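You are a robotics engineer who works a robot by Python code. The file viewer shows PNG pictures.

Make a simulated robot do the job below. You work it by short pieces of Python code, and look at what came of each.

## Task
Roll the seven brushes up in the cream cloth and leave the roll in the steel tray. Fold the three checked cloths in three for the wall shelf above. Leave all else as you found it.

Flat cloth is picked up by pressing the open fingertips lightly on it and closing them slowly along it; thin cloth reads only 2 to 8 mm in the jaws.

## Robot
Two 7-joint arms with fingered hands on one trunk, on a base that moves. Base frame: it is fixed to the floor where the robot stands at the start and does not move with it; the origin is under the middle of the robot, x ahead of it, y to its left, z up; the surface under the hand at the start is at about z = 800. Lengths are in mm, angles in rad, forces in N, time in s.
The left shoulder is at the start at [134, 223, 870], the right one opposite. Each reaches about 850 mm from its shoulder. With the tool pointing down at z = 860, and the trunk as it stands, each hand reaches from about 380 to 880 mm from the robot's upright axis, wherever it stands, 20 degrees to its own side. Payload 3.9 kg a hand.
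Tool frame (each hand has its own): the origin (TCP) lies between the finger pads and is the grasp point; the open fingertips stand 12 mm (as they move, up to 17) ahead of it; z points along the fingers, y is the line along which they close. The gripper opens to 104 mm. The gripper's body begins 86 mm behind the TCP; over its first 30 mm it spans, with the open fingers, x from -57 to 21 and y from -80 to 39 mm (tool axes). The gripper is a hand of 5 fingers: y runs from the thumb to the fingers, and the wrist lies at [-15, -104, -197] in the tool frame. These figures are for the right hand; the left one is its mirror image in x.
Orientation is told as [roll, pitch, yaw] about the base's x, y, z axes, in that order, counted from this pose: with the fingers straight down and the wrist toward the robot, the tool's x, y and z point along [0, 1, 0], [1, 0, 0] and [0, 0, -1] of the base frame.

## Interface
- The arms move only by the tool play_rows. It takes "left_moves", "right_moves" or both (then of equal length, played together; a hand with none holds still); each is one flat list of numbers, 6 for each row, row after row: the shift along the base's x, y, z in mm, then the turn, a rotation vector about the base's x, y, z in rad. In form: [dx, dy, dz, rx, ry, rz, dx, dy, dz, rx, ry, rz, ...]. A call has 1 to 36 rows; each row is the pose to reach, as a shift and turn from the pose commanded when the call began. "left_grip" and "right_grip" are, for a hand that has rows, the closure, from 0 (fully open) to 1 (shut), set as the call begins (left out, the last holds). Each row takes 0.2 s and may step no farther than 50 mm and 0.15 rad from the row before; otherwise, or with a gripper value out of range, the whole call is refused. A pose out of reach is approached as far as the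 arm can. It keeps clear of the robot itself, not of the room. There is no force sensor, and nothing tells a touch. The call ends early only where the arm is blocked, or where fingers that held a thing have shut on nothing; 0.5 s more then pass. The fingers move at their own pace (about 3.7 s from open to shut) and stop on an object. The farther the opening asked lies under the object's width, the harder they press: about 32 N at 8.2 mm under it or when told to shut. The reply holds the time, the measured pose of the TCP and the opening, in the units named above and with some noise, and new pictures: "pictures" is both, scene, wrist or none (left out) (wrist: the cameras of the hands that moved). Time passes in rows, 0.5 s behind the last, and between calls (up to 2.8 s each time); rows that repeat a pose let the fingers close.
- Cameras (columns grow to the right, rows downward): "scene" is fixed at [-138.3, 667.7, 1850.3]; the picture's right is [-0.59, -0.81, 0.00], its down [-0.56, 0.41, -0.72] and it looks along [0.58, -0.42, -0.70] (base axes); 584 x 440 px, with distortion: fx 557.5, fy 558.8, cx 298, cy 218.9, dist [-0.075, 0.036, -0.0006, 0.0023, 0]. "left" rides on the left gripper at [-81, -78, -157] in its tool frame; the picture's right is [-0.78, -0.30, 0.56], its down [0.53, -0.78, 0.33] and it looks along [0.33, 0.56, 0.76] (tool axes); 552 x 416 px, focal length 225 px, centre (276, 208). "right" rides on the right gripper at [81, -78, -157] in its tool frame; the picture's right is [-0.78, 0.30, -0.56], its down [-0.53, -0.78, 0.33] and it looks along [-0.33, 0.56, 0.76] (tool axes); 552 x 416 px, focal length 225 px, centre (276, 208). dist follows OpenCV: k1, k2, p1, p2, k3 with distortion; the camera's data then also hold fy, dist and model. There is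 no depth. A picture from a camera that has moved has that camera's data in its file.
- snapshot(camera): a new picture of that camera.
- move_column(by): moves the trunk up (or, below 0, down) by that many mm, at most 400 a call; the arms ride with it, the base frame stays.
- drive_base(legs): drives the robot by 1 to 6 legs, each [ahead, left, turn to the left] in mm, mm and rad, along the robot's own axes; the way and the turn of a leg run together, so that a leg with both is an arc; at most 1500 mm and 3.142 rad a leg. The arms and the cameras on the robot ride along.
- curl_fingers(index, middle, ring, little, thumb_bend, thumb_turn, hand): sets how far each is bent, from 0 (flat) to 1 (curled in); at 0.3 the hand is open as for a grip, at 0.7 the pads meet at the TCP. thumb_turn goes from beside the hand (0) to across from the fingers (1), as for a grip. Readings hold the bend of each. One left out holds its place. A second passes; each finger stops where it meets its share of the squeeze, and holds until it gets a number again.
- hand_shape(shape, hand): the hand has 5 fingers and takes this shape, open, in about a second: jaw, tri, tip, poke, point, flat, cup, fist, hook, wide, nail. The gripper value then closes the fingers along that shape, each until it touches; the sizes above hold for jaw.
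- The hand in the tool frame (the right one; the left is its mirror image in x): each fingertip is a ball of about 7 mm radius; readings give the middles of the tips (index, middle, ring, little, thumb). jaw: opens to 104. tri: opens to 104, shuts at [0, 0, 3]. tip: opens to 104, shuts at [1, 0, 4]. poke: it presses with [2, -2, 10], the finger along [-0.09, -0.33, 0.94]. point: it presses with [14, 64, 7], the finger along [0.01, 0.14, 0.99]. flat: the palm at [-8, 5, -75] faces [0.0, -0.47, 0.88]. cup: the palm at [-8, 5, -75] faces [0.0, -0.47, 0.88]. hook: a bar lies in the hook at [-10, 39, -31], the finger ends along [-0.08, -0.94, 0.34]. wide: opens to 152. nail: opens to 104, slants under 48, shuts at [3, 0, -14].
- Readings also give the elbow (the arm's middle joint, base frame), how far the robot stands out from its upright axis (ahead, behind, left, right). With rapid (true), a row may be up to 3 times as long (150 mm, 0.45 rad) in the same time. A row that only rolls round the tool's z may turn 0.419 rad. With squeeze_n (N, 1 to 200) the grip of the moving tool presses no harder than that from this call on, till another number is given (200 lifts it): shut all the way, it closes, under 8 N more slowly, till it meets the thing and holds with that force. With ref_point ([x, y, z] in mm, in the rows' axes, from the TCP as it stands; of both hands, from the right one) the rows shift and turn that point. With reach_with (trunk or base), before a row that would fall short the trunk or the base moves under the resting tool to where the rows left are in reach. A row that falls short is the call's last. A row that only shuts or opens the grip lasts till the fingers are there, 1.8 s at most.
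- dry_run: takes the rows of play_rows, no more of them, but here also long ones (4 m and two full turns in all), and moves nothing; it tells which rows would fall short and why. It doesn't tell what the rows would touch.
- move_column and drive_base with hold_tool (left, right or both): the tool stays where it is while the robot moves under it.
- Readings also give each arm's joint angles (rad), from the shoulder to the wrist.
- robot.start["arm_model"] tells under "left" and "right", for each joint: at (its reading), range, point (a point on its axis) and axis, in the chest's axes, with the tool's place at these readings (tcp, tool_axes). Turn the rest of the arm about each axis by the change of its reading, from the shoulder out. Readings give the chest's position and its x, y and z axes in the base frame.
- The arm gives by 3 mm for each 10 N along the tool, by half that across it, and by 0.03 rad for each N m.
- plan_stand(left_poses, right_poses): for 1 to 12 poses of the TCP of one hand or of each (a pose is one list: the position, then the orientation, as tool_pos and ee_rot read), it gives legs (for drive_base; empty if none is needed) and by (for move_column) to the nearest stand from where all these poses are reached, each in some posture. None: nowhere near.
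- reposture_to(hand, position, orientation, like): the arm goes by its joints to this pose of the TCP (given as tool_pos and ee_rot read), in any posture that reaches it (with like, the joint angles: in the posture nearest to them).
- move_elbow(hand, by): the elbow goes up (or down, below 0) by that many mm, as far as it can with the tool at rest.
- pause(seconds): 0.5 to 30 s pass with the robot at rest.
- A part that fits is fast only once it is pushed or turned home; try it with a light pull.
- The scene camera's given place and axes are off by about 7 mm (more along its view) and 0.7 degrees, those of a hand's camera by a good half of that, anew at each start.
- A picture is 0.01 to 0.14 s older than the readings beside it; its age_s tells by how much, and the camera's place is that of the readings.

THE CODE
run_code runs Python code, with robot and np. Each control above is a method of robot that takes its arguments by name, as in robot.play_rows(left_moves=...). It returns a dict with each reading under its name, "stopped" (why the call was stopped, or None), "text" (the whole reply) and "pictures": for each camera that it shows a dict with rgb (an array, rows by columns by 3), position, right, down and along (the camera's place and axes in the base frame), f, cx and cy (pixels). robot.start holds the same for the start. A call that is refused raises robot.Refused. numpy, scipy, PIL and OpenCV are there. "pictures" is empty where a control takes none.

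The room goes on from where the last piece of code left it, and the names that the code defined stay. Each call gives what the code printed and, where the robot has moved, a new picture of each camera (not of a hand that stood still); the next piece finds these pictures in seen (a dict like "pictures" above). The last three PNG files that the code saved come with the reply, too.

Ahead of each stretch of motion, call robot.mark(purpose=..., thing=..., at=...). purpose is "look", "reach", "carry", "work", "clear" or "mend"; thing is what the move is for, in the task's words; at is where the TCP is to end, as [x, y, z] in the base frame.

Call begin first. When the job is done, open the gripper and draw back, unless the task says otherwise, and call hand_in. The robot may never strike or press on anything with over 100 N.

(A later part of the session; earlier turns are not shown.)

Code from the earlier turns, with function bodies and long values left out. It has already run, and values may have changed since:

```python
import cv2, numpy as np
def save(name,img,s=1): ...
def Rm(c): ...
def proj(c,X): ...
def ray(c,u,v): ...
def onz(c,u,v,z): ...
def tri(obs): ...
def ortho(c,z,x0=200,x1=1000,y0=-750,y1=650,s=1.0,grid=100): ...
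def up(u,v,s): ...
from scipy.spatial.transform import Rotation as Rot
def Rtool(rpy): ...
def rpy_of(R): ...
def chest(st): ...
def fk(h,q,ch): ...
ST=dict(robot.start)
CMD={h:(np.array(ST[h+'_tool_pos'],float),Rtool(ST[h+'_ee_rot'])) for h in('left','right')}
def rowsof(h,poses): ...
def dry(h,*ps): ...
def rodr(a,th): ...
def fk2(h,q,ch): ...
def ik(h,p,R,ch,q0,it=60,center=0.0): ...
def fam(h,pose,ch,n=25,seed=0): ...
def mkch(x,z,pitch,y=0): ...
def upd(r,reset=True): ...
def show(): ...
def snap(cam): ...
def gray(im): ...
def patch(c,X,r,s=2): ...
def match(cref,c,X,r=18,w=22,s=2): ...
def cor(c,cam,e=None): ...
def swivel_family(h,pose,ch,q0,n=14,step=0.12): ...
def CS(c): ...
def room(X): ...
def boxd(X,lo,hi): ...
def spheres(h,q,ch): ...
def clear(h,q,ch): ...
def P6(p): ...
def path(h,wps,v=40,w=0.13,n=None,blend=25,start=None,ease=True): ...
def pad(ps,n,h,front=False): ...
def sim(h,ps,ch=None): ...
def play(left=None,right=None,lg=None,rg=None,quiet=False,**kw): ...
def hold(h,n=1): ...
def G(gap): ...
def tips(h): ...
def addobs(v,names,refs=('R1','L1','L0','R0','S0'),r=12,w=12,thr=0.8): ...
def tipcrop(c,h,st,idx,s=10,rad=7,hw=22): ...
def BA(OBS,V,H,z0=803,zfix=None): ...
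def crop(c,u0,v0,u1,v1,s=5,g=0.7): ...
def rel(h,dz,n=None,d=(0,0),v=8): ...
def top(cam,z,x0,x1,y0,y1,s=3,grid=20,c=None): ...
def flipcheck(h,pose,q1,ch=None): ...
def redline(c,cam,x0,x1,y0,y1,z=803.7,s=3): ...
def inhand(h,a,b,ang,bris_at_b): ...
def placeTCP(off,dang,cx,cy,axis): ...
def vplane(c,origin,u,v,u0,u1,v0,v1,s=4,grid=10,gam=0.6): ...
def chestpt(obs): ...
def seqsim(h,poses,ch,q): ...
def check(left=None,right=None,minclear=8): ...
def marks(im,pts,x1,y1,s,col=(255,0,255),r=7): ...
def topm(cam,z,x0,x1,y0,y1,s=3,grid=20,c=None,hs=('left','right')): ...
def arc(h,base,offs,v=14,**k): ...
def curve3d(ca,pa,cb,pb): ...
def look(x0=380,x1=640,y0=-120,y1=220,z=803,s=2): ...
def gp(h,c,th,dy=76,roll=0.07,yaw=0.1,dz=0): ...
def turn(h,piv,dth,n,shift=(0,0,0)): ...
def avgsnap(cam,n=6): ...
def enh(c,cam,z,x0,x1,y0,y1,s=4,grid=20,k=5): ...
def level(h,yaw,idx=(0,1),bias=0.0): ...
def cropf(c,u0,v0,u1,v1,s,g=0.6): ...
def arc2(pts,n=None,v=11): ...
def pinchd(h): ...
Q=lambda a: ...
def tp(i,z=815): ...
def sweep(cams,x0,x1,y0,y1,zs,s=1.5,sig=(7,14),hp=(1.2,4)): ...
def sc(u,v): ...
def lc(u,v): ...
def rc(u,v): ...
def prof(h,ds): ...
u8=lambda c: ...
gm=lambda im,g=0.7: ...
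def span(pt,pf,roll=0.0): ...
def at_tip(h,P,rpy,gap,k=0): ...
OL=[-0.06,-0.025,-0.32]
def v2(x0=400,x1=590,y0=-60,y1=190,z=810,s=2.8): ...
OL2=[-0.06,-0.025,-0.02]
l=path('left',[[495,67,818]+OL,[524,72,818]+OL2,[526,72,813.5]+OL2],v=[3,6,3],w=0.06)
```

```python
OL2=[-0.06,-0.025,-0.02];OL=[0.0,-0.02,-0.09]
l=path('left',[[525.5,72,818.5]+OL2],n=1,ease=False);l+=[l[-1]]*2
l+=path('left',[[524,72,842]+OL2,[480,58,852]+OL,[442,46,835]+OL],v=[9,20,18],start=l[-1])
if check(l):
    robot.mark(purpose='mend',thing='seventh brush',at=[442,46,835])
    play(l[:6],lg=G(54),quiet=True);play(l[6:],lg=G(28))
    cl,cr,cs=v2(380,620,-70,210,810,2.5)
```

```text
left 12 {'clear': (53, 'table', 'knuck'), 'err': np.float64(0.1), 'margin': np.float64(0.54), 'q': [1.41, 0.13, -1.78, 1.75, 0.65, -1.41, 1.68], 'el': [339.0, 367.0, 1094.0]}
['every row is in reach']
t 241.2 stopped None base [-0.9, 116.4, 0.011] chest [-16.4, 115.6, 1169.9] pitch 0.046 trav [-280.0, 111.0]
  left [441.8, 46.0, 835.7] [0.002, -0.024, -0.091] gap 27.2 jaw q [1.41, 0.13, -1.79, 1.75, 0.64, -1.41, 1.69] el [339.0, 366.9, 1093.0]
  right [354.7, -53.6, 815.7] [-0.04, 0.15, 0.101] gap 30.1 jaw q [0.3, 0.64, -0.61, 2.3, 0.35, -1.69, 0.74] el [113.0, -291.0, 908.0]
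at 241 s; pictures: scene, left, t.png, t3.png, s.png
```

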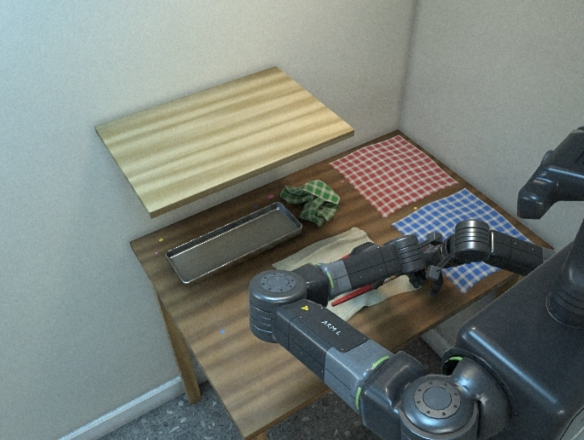

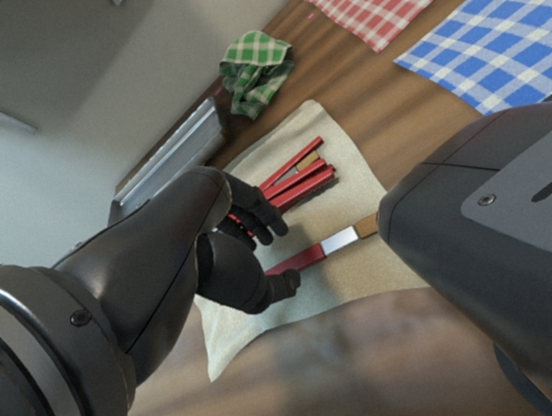

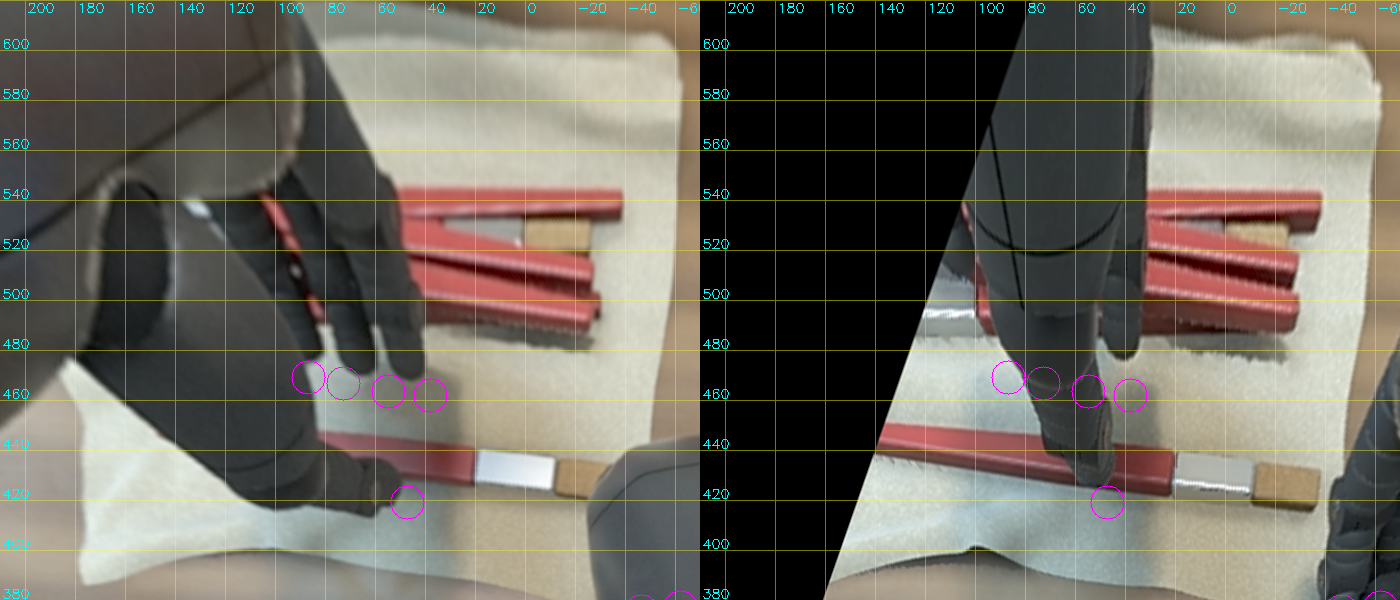

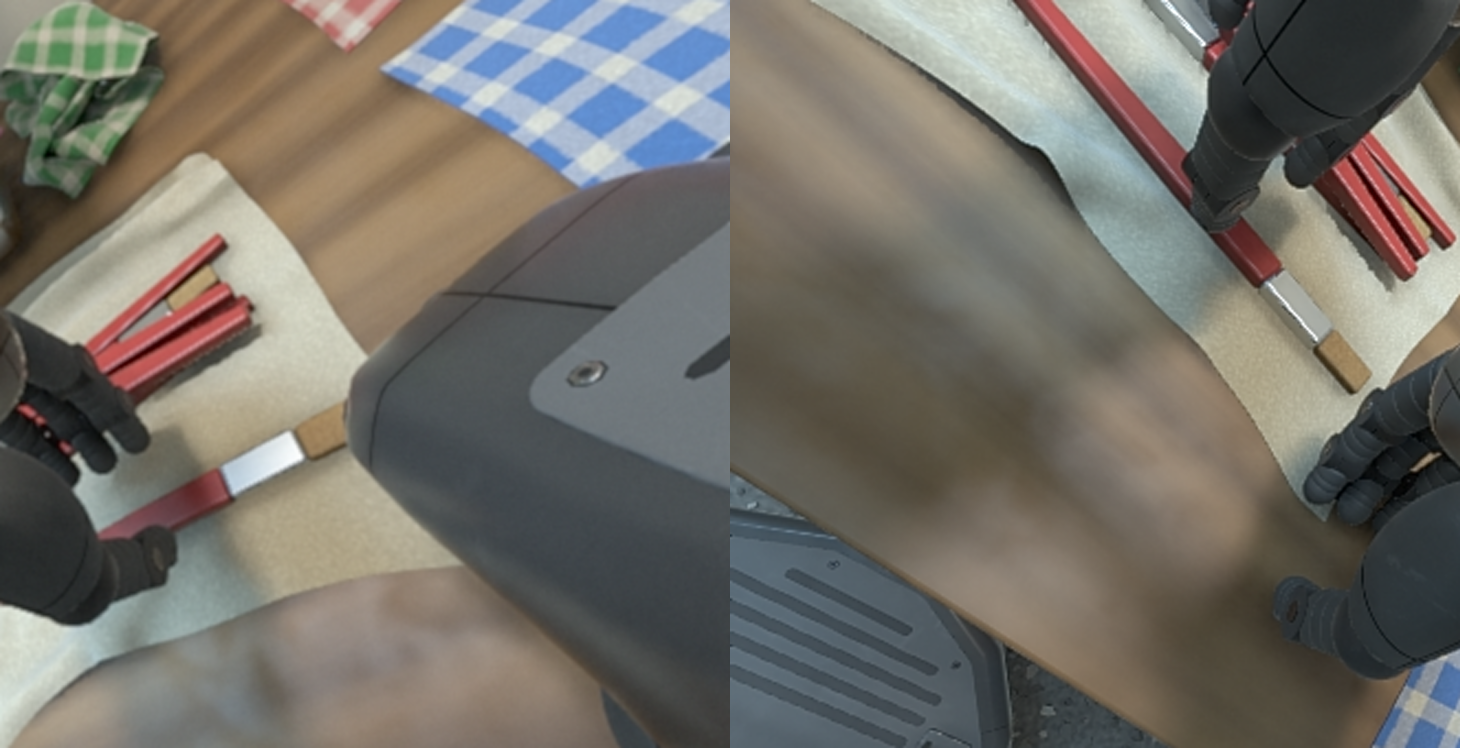

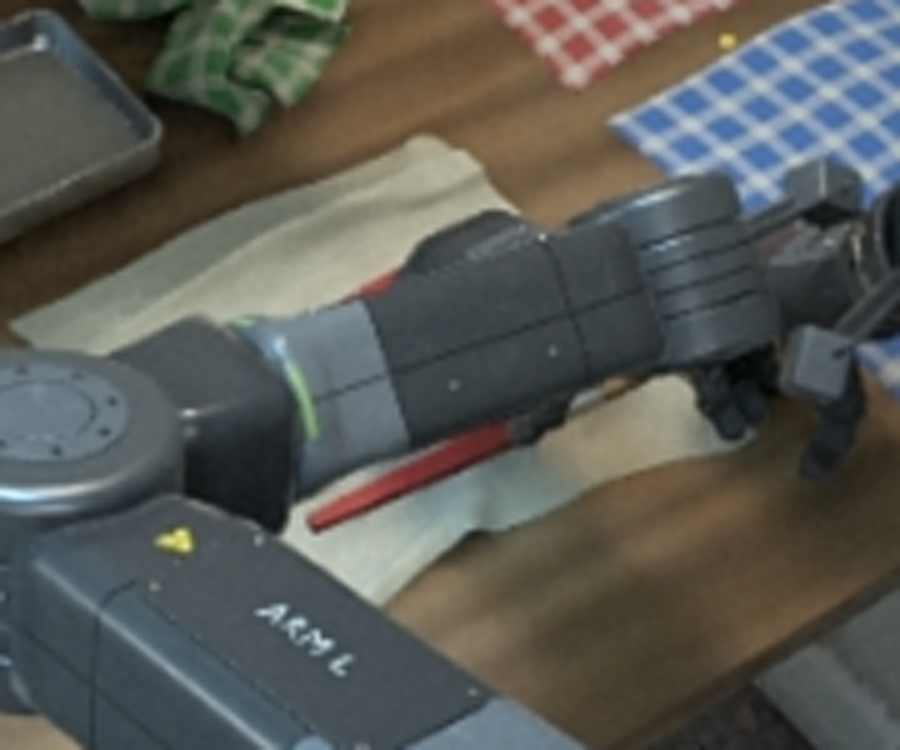

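```python
OL=[0.0,-0.025,-0.09];OR=[0.03,0.05,0.15]
r=path('right',[[358,-58,830,-0.02,0.15,0.1],[430,-110,860]+OR,[530,-150,868]+OR],v=[10,30,30])
l=hold('left',4)+path('left',[[438,46,820]+OL,[437.5,46,813.6]+OL],v=[7,4],n=len(r)-4)
if check(l,r):
    robot.mark(purpose='mend',thing='seventh brush',at=[437.5,46,813.6])
    play(l,r,quiet=True)
    play(hold('left',1),lg=1,squeeze_n=8,quiet=True)
    print(ST['left_finger_gap'],tips('left').round(1).tolist())
    l=path('left',[[438,46,824]+OL,[450,48,842]+OL,[490,54,848,0,-0.025,-0.06]],v=[6,12,16])
    play(l)
    cl,cr,cs=v2(400,640,-70,210,818,2.5)
```

```text
left 10 {'clear': (49, 'table', 'knuck'), 'err': np.float64(0.1), 'margin': np.float64(0.53), 'q': [1.37, 0.13, -1.82, 1.73, 0.6, -1.39, 1.71], 'el': [336.0, 365.0, 1082.0]}
right 10 {'clear': (18, 'side', 'elbow'), 'err': np.float64(0.3), 'margin': np.float64(0.2), 'q': [0.63, 0.68, -0.42, 1.76, 0.71, -1.42, 0.34], 'el': [186.0, -306.0, 957.0]}
['every row is in reach']
9.9 [[449.5, 38.7, 810.8], [450.2, 55.8, 809.9], [448.8, 72.9, 814.0], [449.9, 86.8, 827.7], [424.4, 45.8, 810.8]]
t 247.6 stopped None base [-0.9, 116.4, 0.011] chest [-15.0, 115.0, 1169.4] pitch 0.048 trav [-280.0, 111.0]
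  left [489.6, 53.9, 848.7] [0.0, -0.028, -0.063] gap 6.4 jaw q [1.45, 0.14, -1.76, 1.63, 0.7, -1.33, 1.61] el [342.1, 371.0, 1105.0]
  right [529.5, -149.9, 868.1] [0.028, 0.054, 0.15] gap 30.7 jaw q [0.62, 0.68, -0.42, 1.77, 0.7, -1.42, 0.34] el [184.0, -305.0, 957.0]
at 248 s; pictures: scene, right, left, t.png, t3.png, s.png
```

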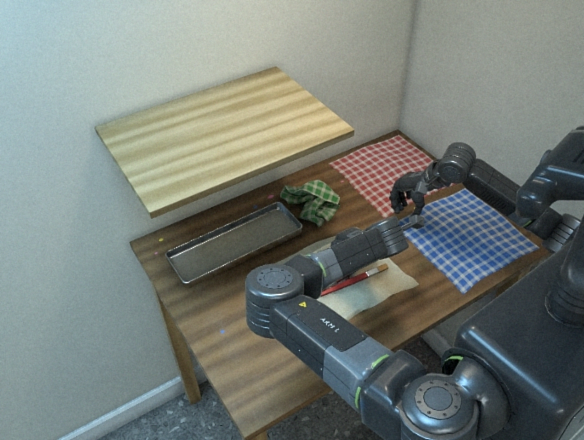

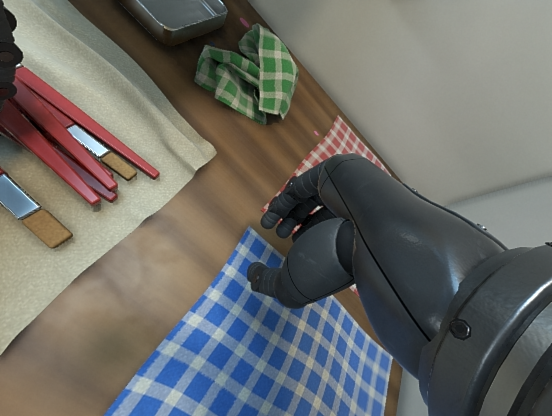

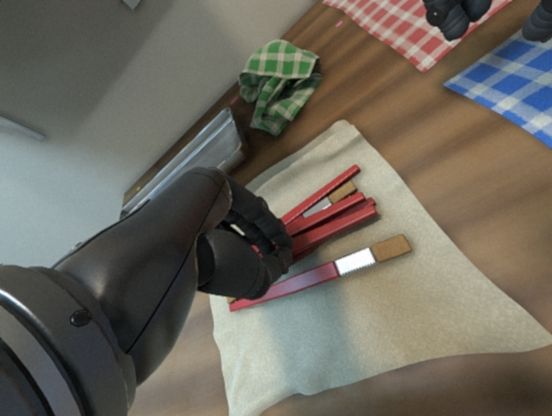

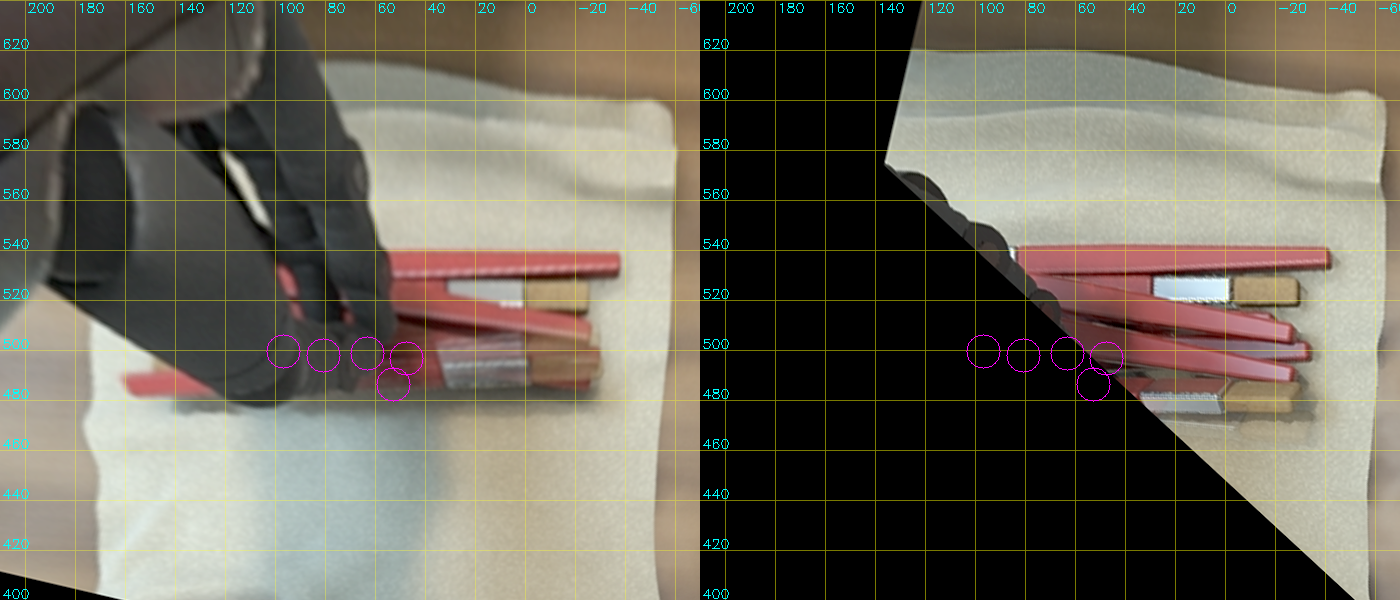

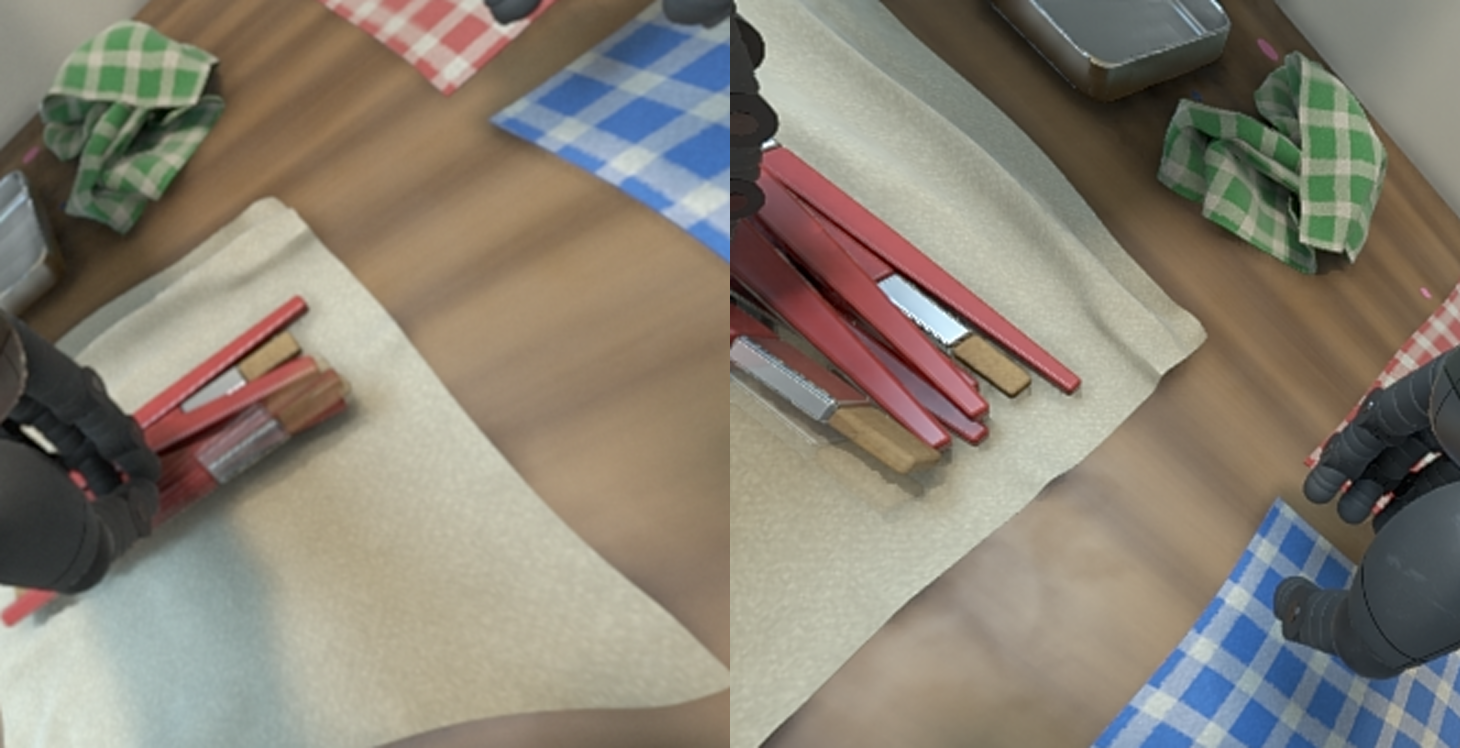

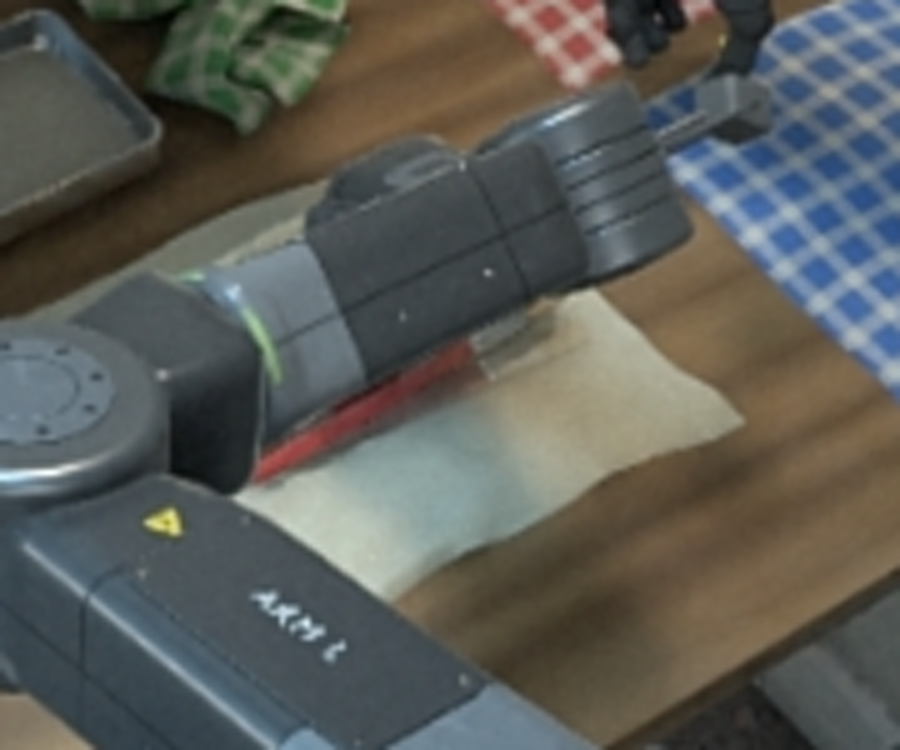

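```python
r=robot.pause(seconds=0.5);upd(r,reset=False);show()
cl,cr,cs=v2(400,640,-70,210,812,2.5)
```

```text
t 248.4 stopped None base [-0.9, 116.4, 0.011] chest [-15.0, 115.0, 1169.4] pitch 0.048 trav [-280.0, 111.0]
  left [489.9, 53.7, 848.1] [0.0, -0.028, -0.063] gap 0.0 jaw q [1.45, 0.14, -1.76, 1.63, 0.69, -1.33, 1.61] el [342.1, 371.0, 1105.0]
  right [529.6, -149.9, 868.0] [0.028, 0.054, 0.15] gap 30.7 jaw q [0.62, 0.68, -0.42, 1.77, 0.7, -1.42, 0.34] el [184.0, -305.0, 957.0]
at 249 s; pictures: scene, left, t.png, t3.png, s.png
```

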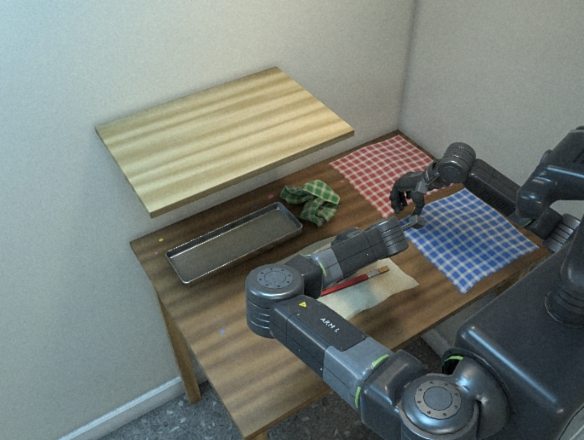

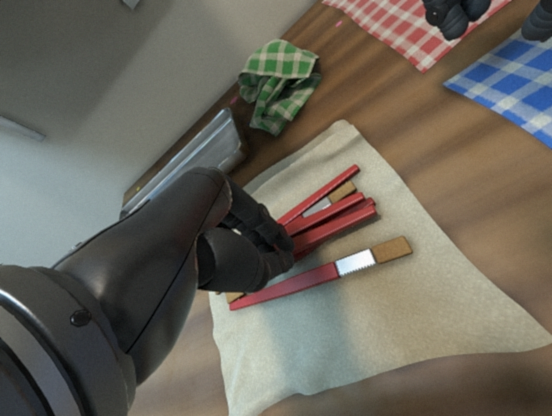

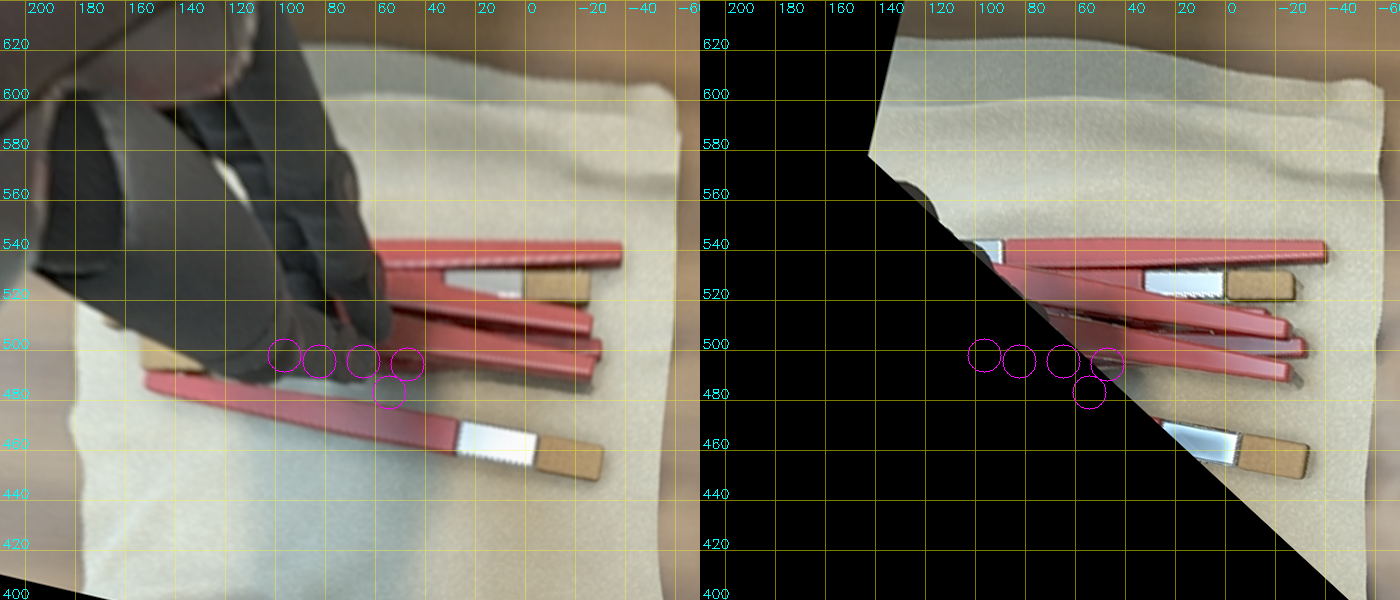

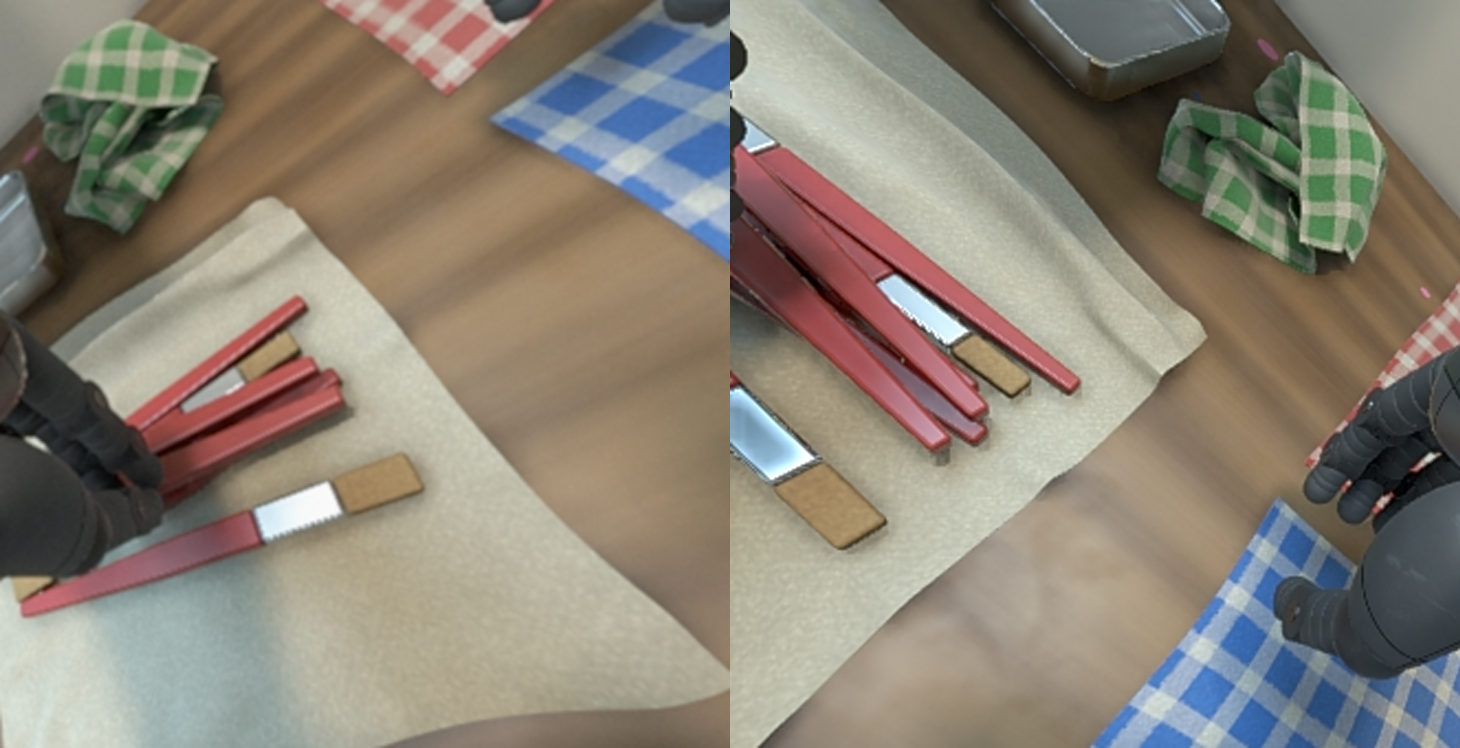

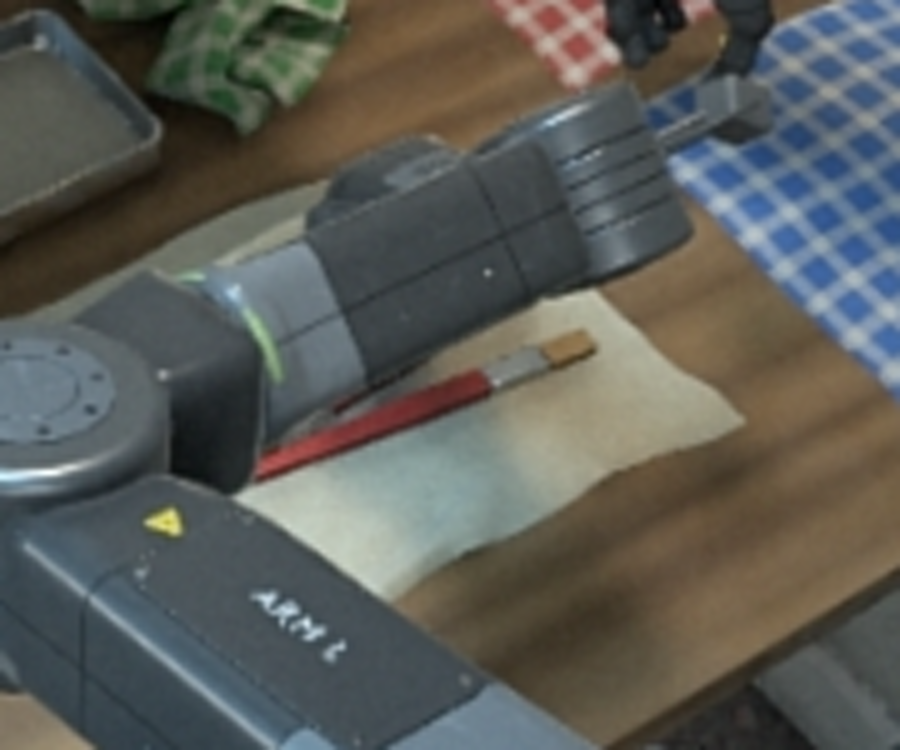

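```python
OL=[-0.06,-0.025,-0.02]
l=path('left',[[498,62,846]+OL],n=4)
l+=[l[-1]]*9
l=path('left',[[502,64,846]+OL],n=12)+path('left',[[502,64,822]+OL,[502,64,813.2]+OL],v=[10,5],start=(np.array([502,64,846.]),Rtool(OL)))
if check(l):
    robot.mark(purpose='mend',thing='seventh brush',at=[502,64,813])
    play(l,lg=G(98),quiet=True);print(tips('left').round(1).tolist())
    l=prof('left',[(min(17,2.8*(i+1)),0,0) for i in range(9)])
    play(l,lg=G(30),squeeze_n=12);print(tips('left').round(1).tolist())
    cl,cr,cs=v2(400,640,-70,210,812,2.5)
```

```text
left 18 {'clear': (47, 'table', 'knuck'), 'err': np.float64(0.1), 'margin': np.float64(0.55), 'q': [1.38, 0.18, -1.78, 1.58, 0.63, -1.24, 1.65], 'el': [337.0, 380.0, 1084.0]}
['every row is in reach']
[[557.9, 56.7, 810.2], [558.1, 73.6, 810.0], [558.7, 90.9, 813.6], [556.4, 106.1, 829.0], [444.5, 64.5, 809.5]]
t 255.0 stopped None base [-0.9, 116.4, 0.011] chest [-14.9, 115.1, 1168.9] pitch 0.048 trav [-280.0, 111.0]
  left [518.5, 64.2, 813.7] [-0.056, -0.028, -0.021] gap 60.2 jaw q [1.38, 0.16, -1.77, 1.52, 0.64, -1.21, 1.61] el [337.0, 378.0, 1083.0]
  right [529.6, -149.9, 868.0] [0.028, 0.054, 0.15] gap 30.7 jaw q [0.62, 0.68, -0.42, 1.77, 0.7, -1.42, 0.34] el [185.0, -305.0, 956.0]
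[[558.3, 57.1, 810.6], [556.9, 74.1, 810.5], [554.9, 91.4, 812.9], [552.5, 107.1, 823.9], [481.7, 63.8, 810.2]]
at 255 s; pictures: scene, left, t.png, t3.png, s.png
```

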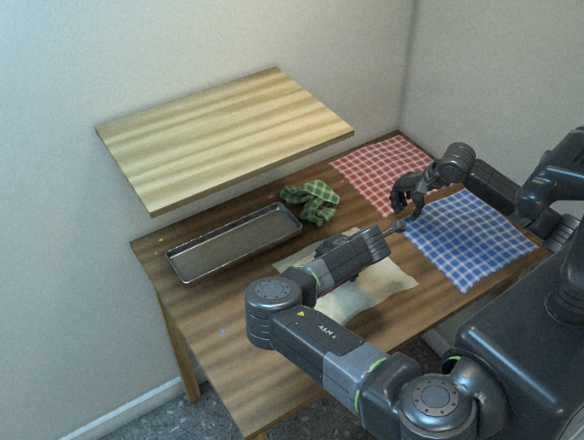

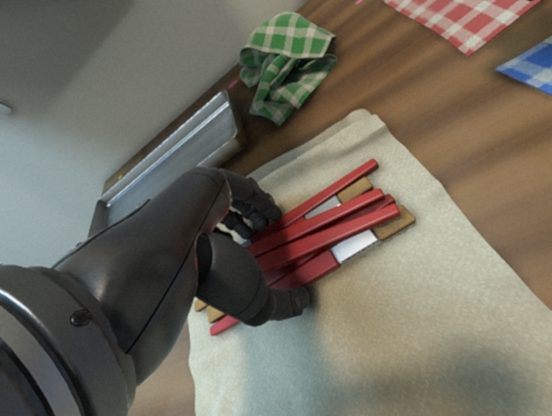

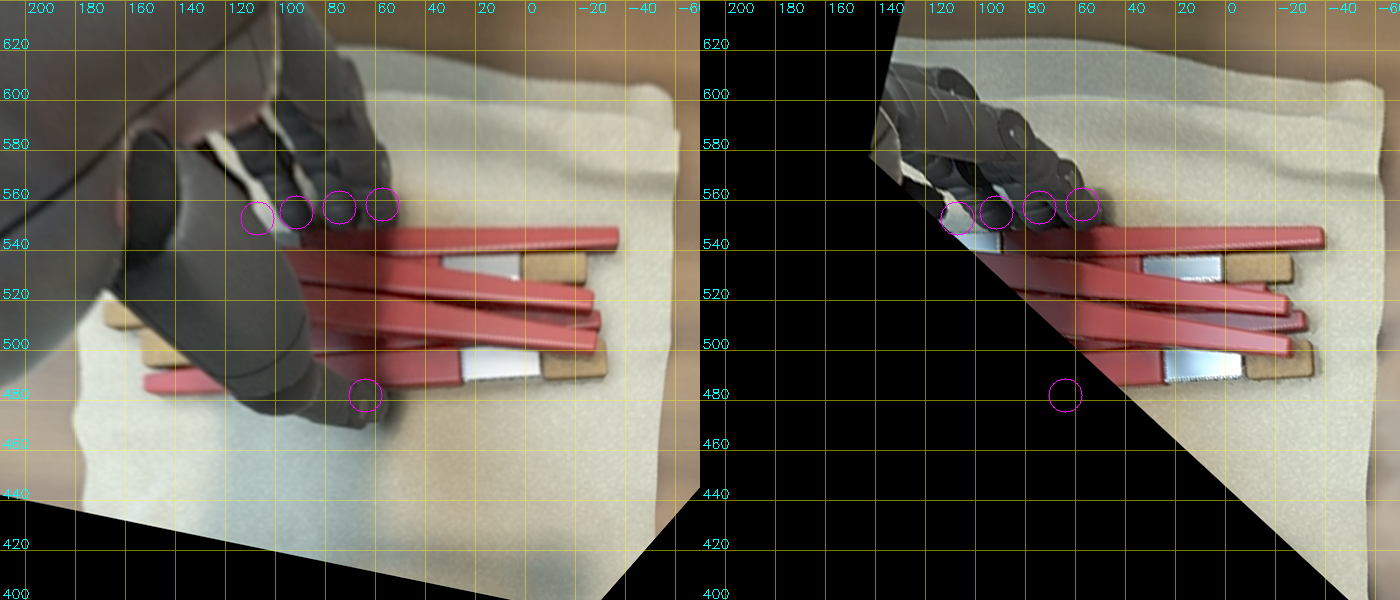

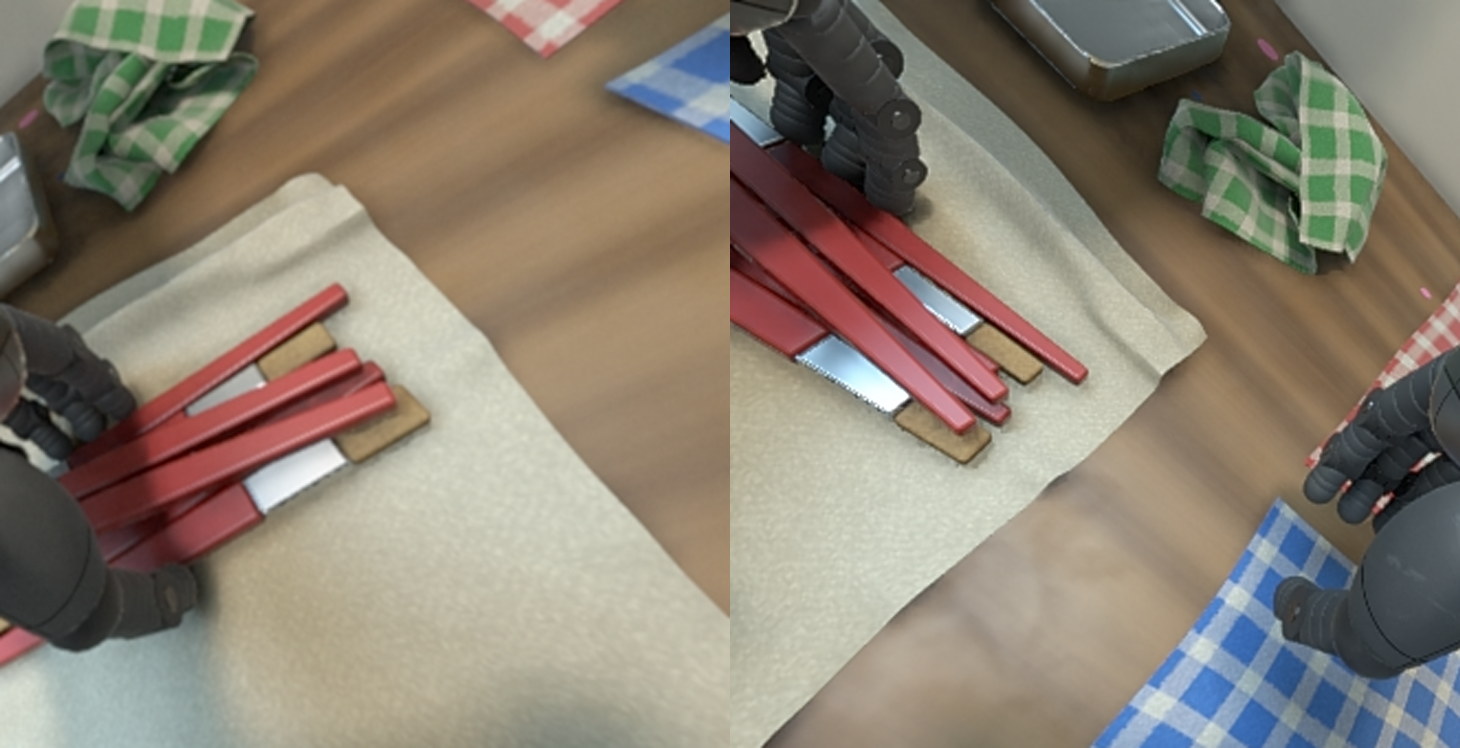

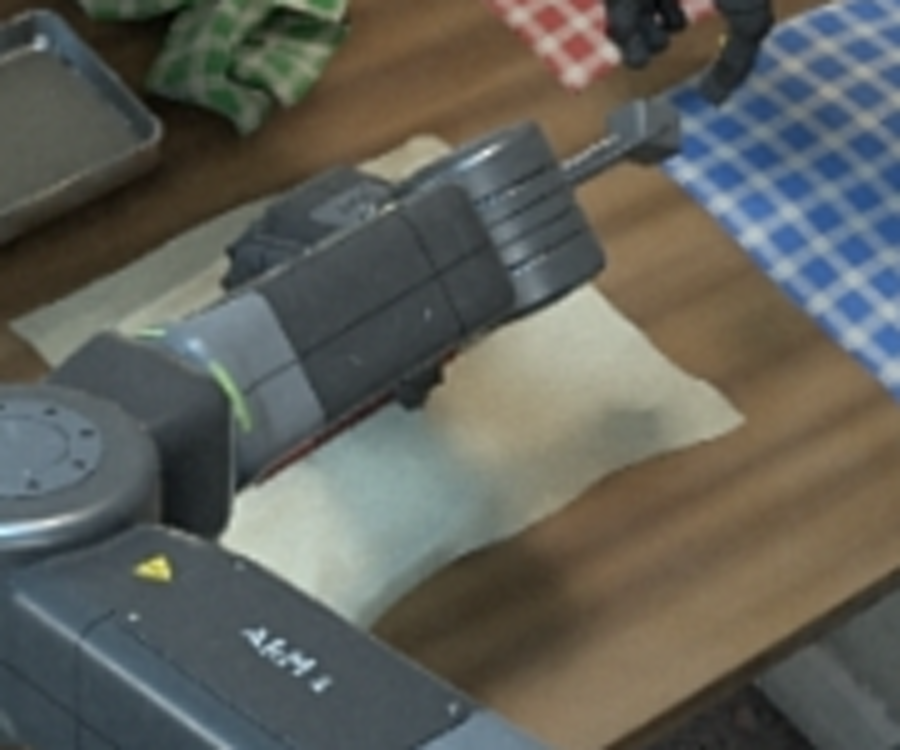

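```python
p,R=CMD['left'];piv=np.array([557,74,810.5]);l=[]
for i in range(7):
    a=0.17*min(1,(i+1)/6);Q=Rot.from_rotvec([0,a,0]).as_matrix();l.append((piv+Q@(p-piv)+[3*(i+1)/7,0,0],Q@R))
robot.mark(purpose='mend',thing='seventh brush',at=list(map(float,l[-1][0].round())))
play(l,lg=G(38),squeeze_n=12);print(tips('left').round(1).tolist())
cl,cr,cs=v2(400,640,-70,210,812,2.5)
```

```text
STOP stopped in row 7 (left hand): the held thing left the tool; the commanded pose is now the measured one []
time_s: 257.3
left_tool_pos: [523.2, 62.6, 825.8]
left_ee_rot: [-0.065, 0.145, -0.023]
left_finger_gap: 55.7
left_shape: jaw
left_bend: [0.47, 0.48, 0.49, 0.51, 0.5, 1.0]
left_fingertips: [[-6.7, 36.4, 4.0], [10.7, 35.7, 4.3], [27.0, 33.6, -0.2], [43.0, 33.4, -11.7], [0.2, -34.1, 2.7]]
left_joint angles: [1.419, 0.14, -1.714, 1.388, 0.911, -1.187, 1.417]
left_elbow: [341.0, 370.0, 1096.0]
right_tool_pos: [529.6, -149.8, 868.0]
right_ee_rot: [0.028, 0.054, 0.15]
right_finger_gap: 30.7
right_shape: jaw
right_bend: [0.59, 0.59, 0.58, 0.59, 0.58, 1.0]
right_fingertips: [[4.9, 22.0, 3.7], [-10.6, 2
t 257.3 stopped stopped in row 7 (left hand): the held thing left the tool; the commanded pose is now the measured one base [-0.9, 116.4, 0.011] chest [-15.3, 115.2, 1168.4] pitch 0.048 trav [-279.0, 112.0]
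  left [523.2, 62.6, 825.8] [-0.065, 0.145, -0.023] gap 55.7 jaw q [1.42, 0.14, -1.71, 1.39, 0.91, -1.19, 1.42] el [341.0, 370.0, 1096.0]
  right [529.6, -149.8, 868.0] [0.028, 0.054, 0.15] gap 30.7 jaw q [0.62, 0.68, -0.42, 1.77, 0.71, -1.42, 0.34] el [185.0, -305.0, 956.0]
[[558.5, 54.8, 817.0], [558.0, 72.2, 815.7], [556.8, 88.8, 819.4], [558.5, 105.5, 829.8], [489.1, 63.4, 828.0]]
at 258 s; pictures: scene, left, t.png, t3.png, s.png
```

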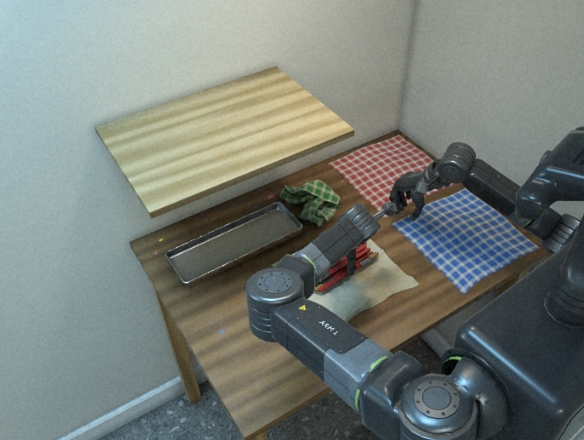

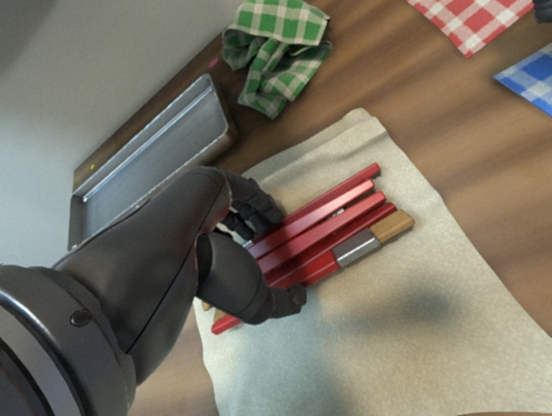

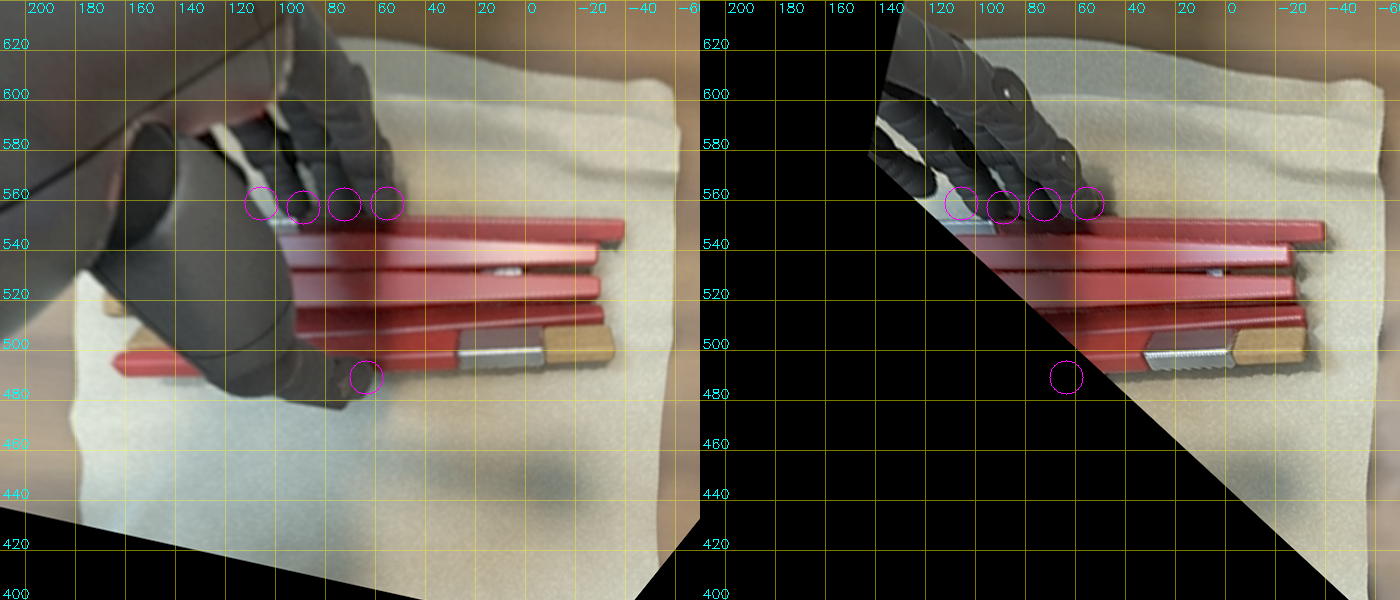

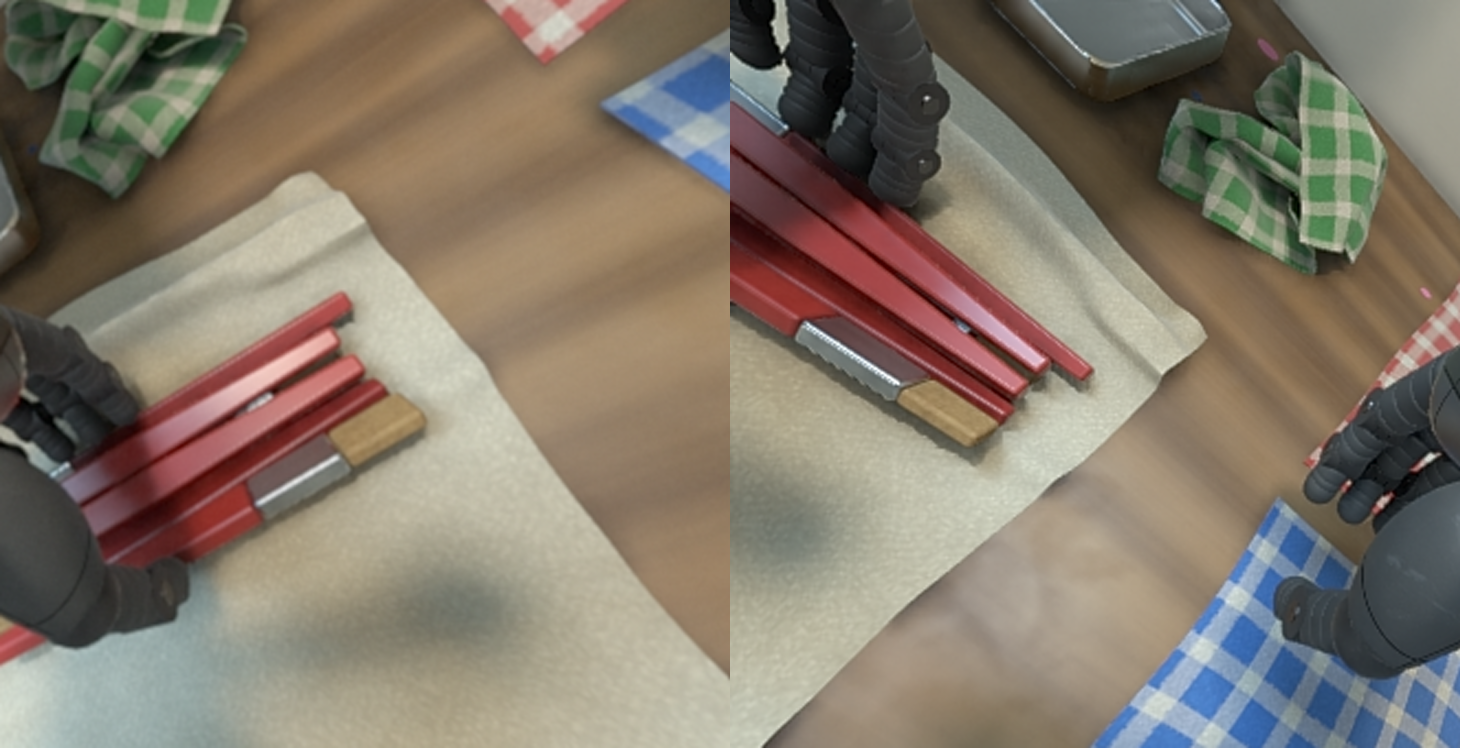

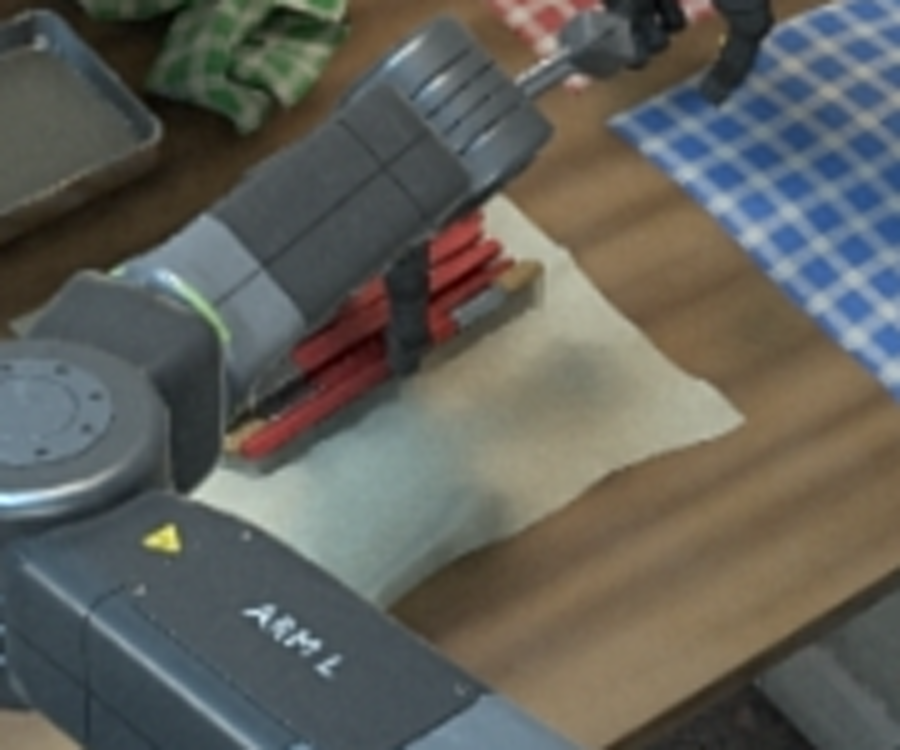

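```python
p,R=CMD['left'];piv=np.array([489,63,828.]);l=[]
for i in range(6):
    a=0.075*min(1,(i+1)/3);Q=Rot.from_rotvec([0,a,0]).as_matrix();l.append((piv+Q@(p-piv)+[0,0,-0.5],Q@R))
robot.mark(purpose='mend',thing='seventh brush',at=list(map(float,l[-1][0].round())))
play(l,lg=G(36),squeeze_n=18);print(tips('left').round(1).tolist())
cl,cr,cs=v2(400,640,-70,210,812,2.5)
```

```text
t 259.2 stopped None base [-0.9, 116.4, 0.011] chest [-15.4, 115.1, 1168.4] pitch 0.048 trav [-279.0, 112.0]
  left [522.5, 62.2, 822.7] [-0.066, 0.222, -0.024] gap 57.3 jaw q [1.41, 0.12, -1.69, 1.32, 1.0, -1.19, 1.33] el [341.0, 364.0, 1094.0]
  right [529.4, -149.9, 868.3] [0.028, 0.054, 0.15] gap 30.7 jaw q [0.62, 0.68, -0.42, 1.77, 0.71, -1.42, 0.34] el [185.0, -305.0, 956.0]
[[557.0, 54.4, 811.2], [556.5, 71.8, 810.0], [555.6, 88.4, 813.8], [558.3, 105.3, 824.4], [485.2, 62.8, 828.2]]
at 259 s; pictures: scene, left, t.png, t3.png, s.png
```

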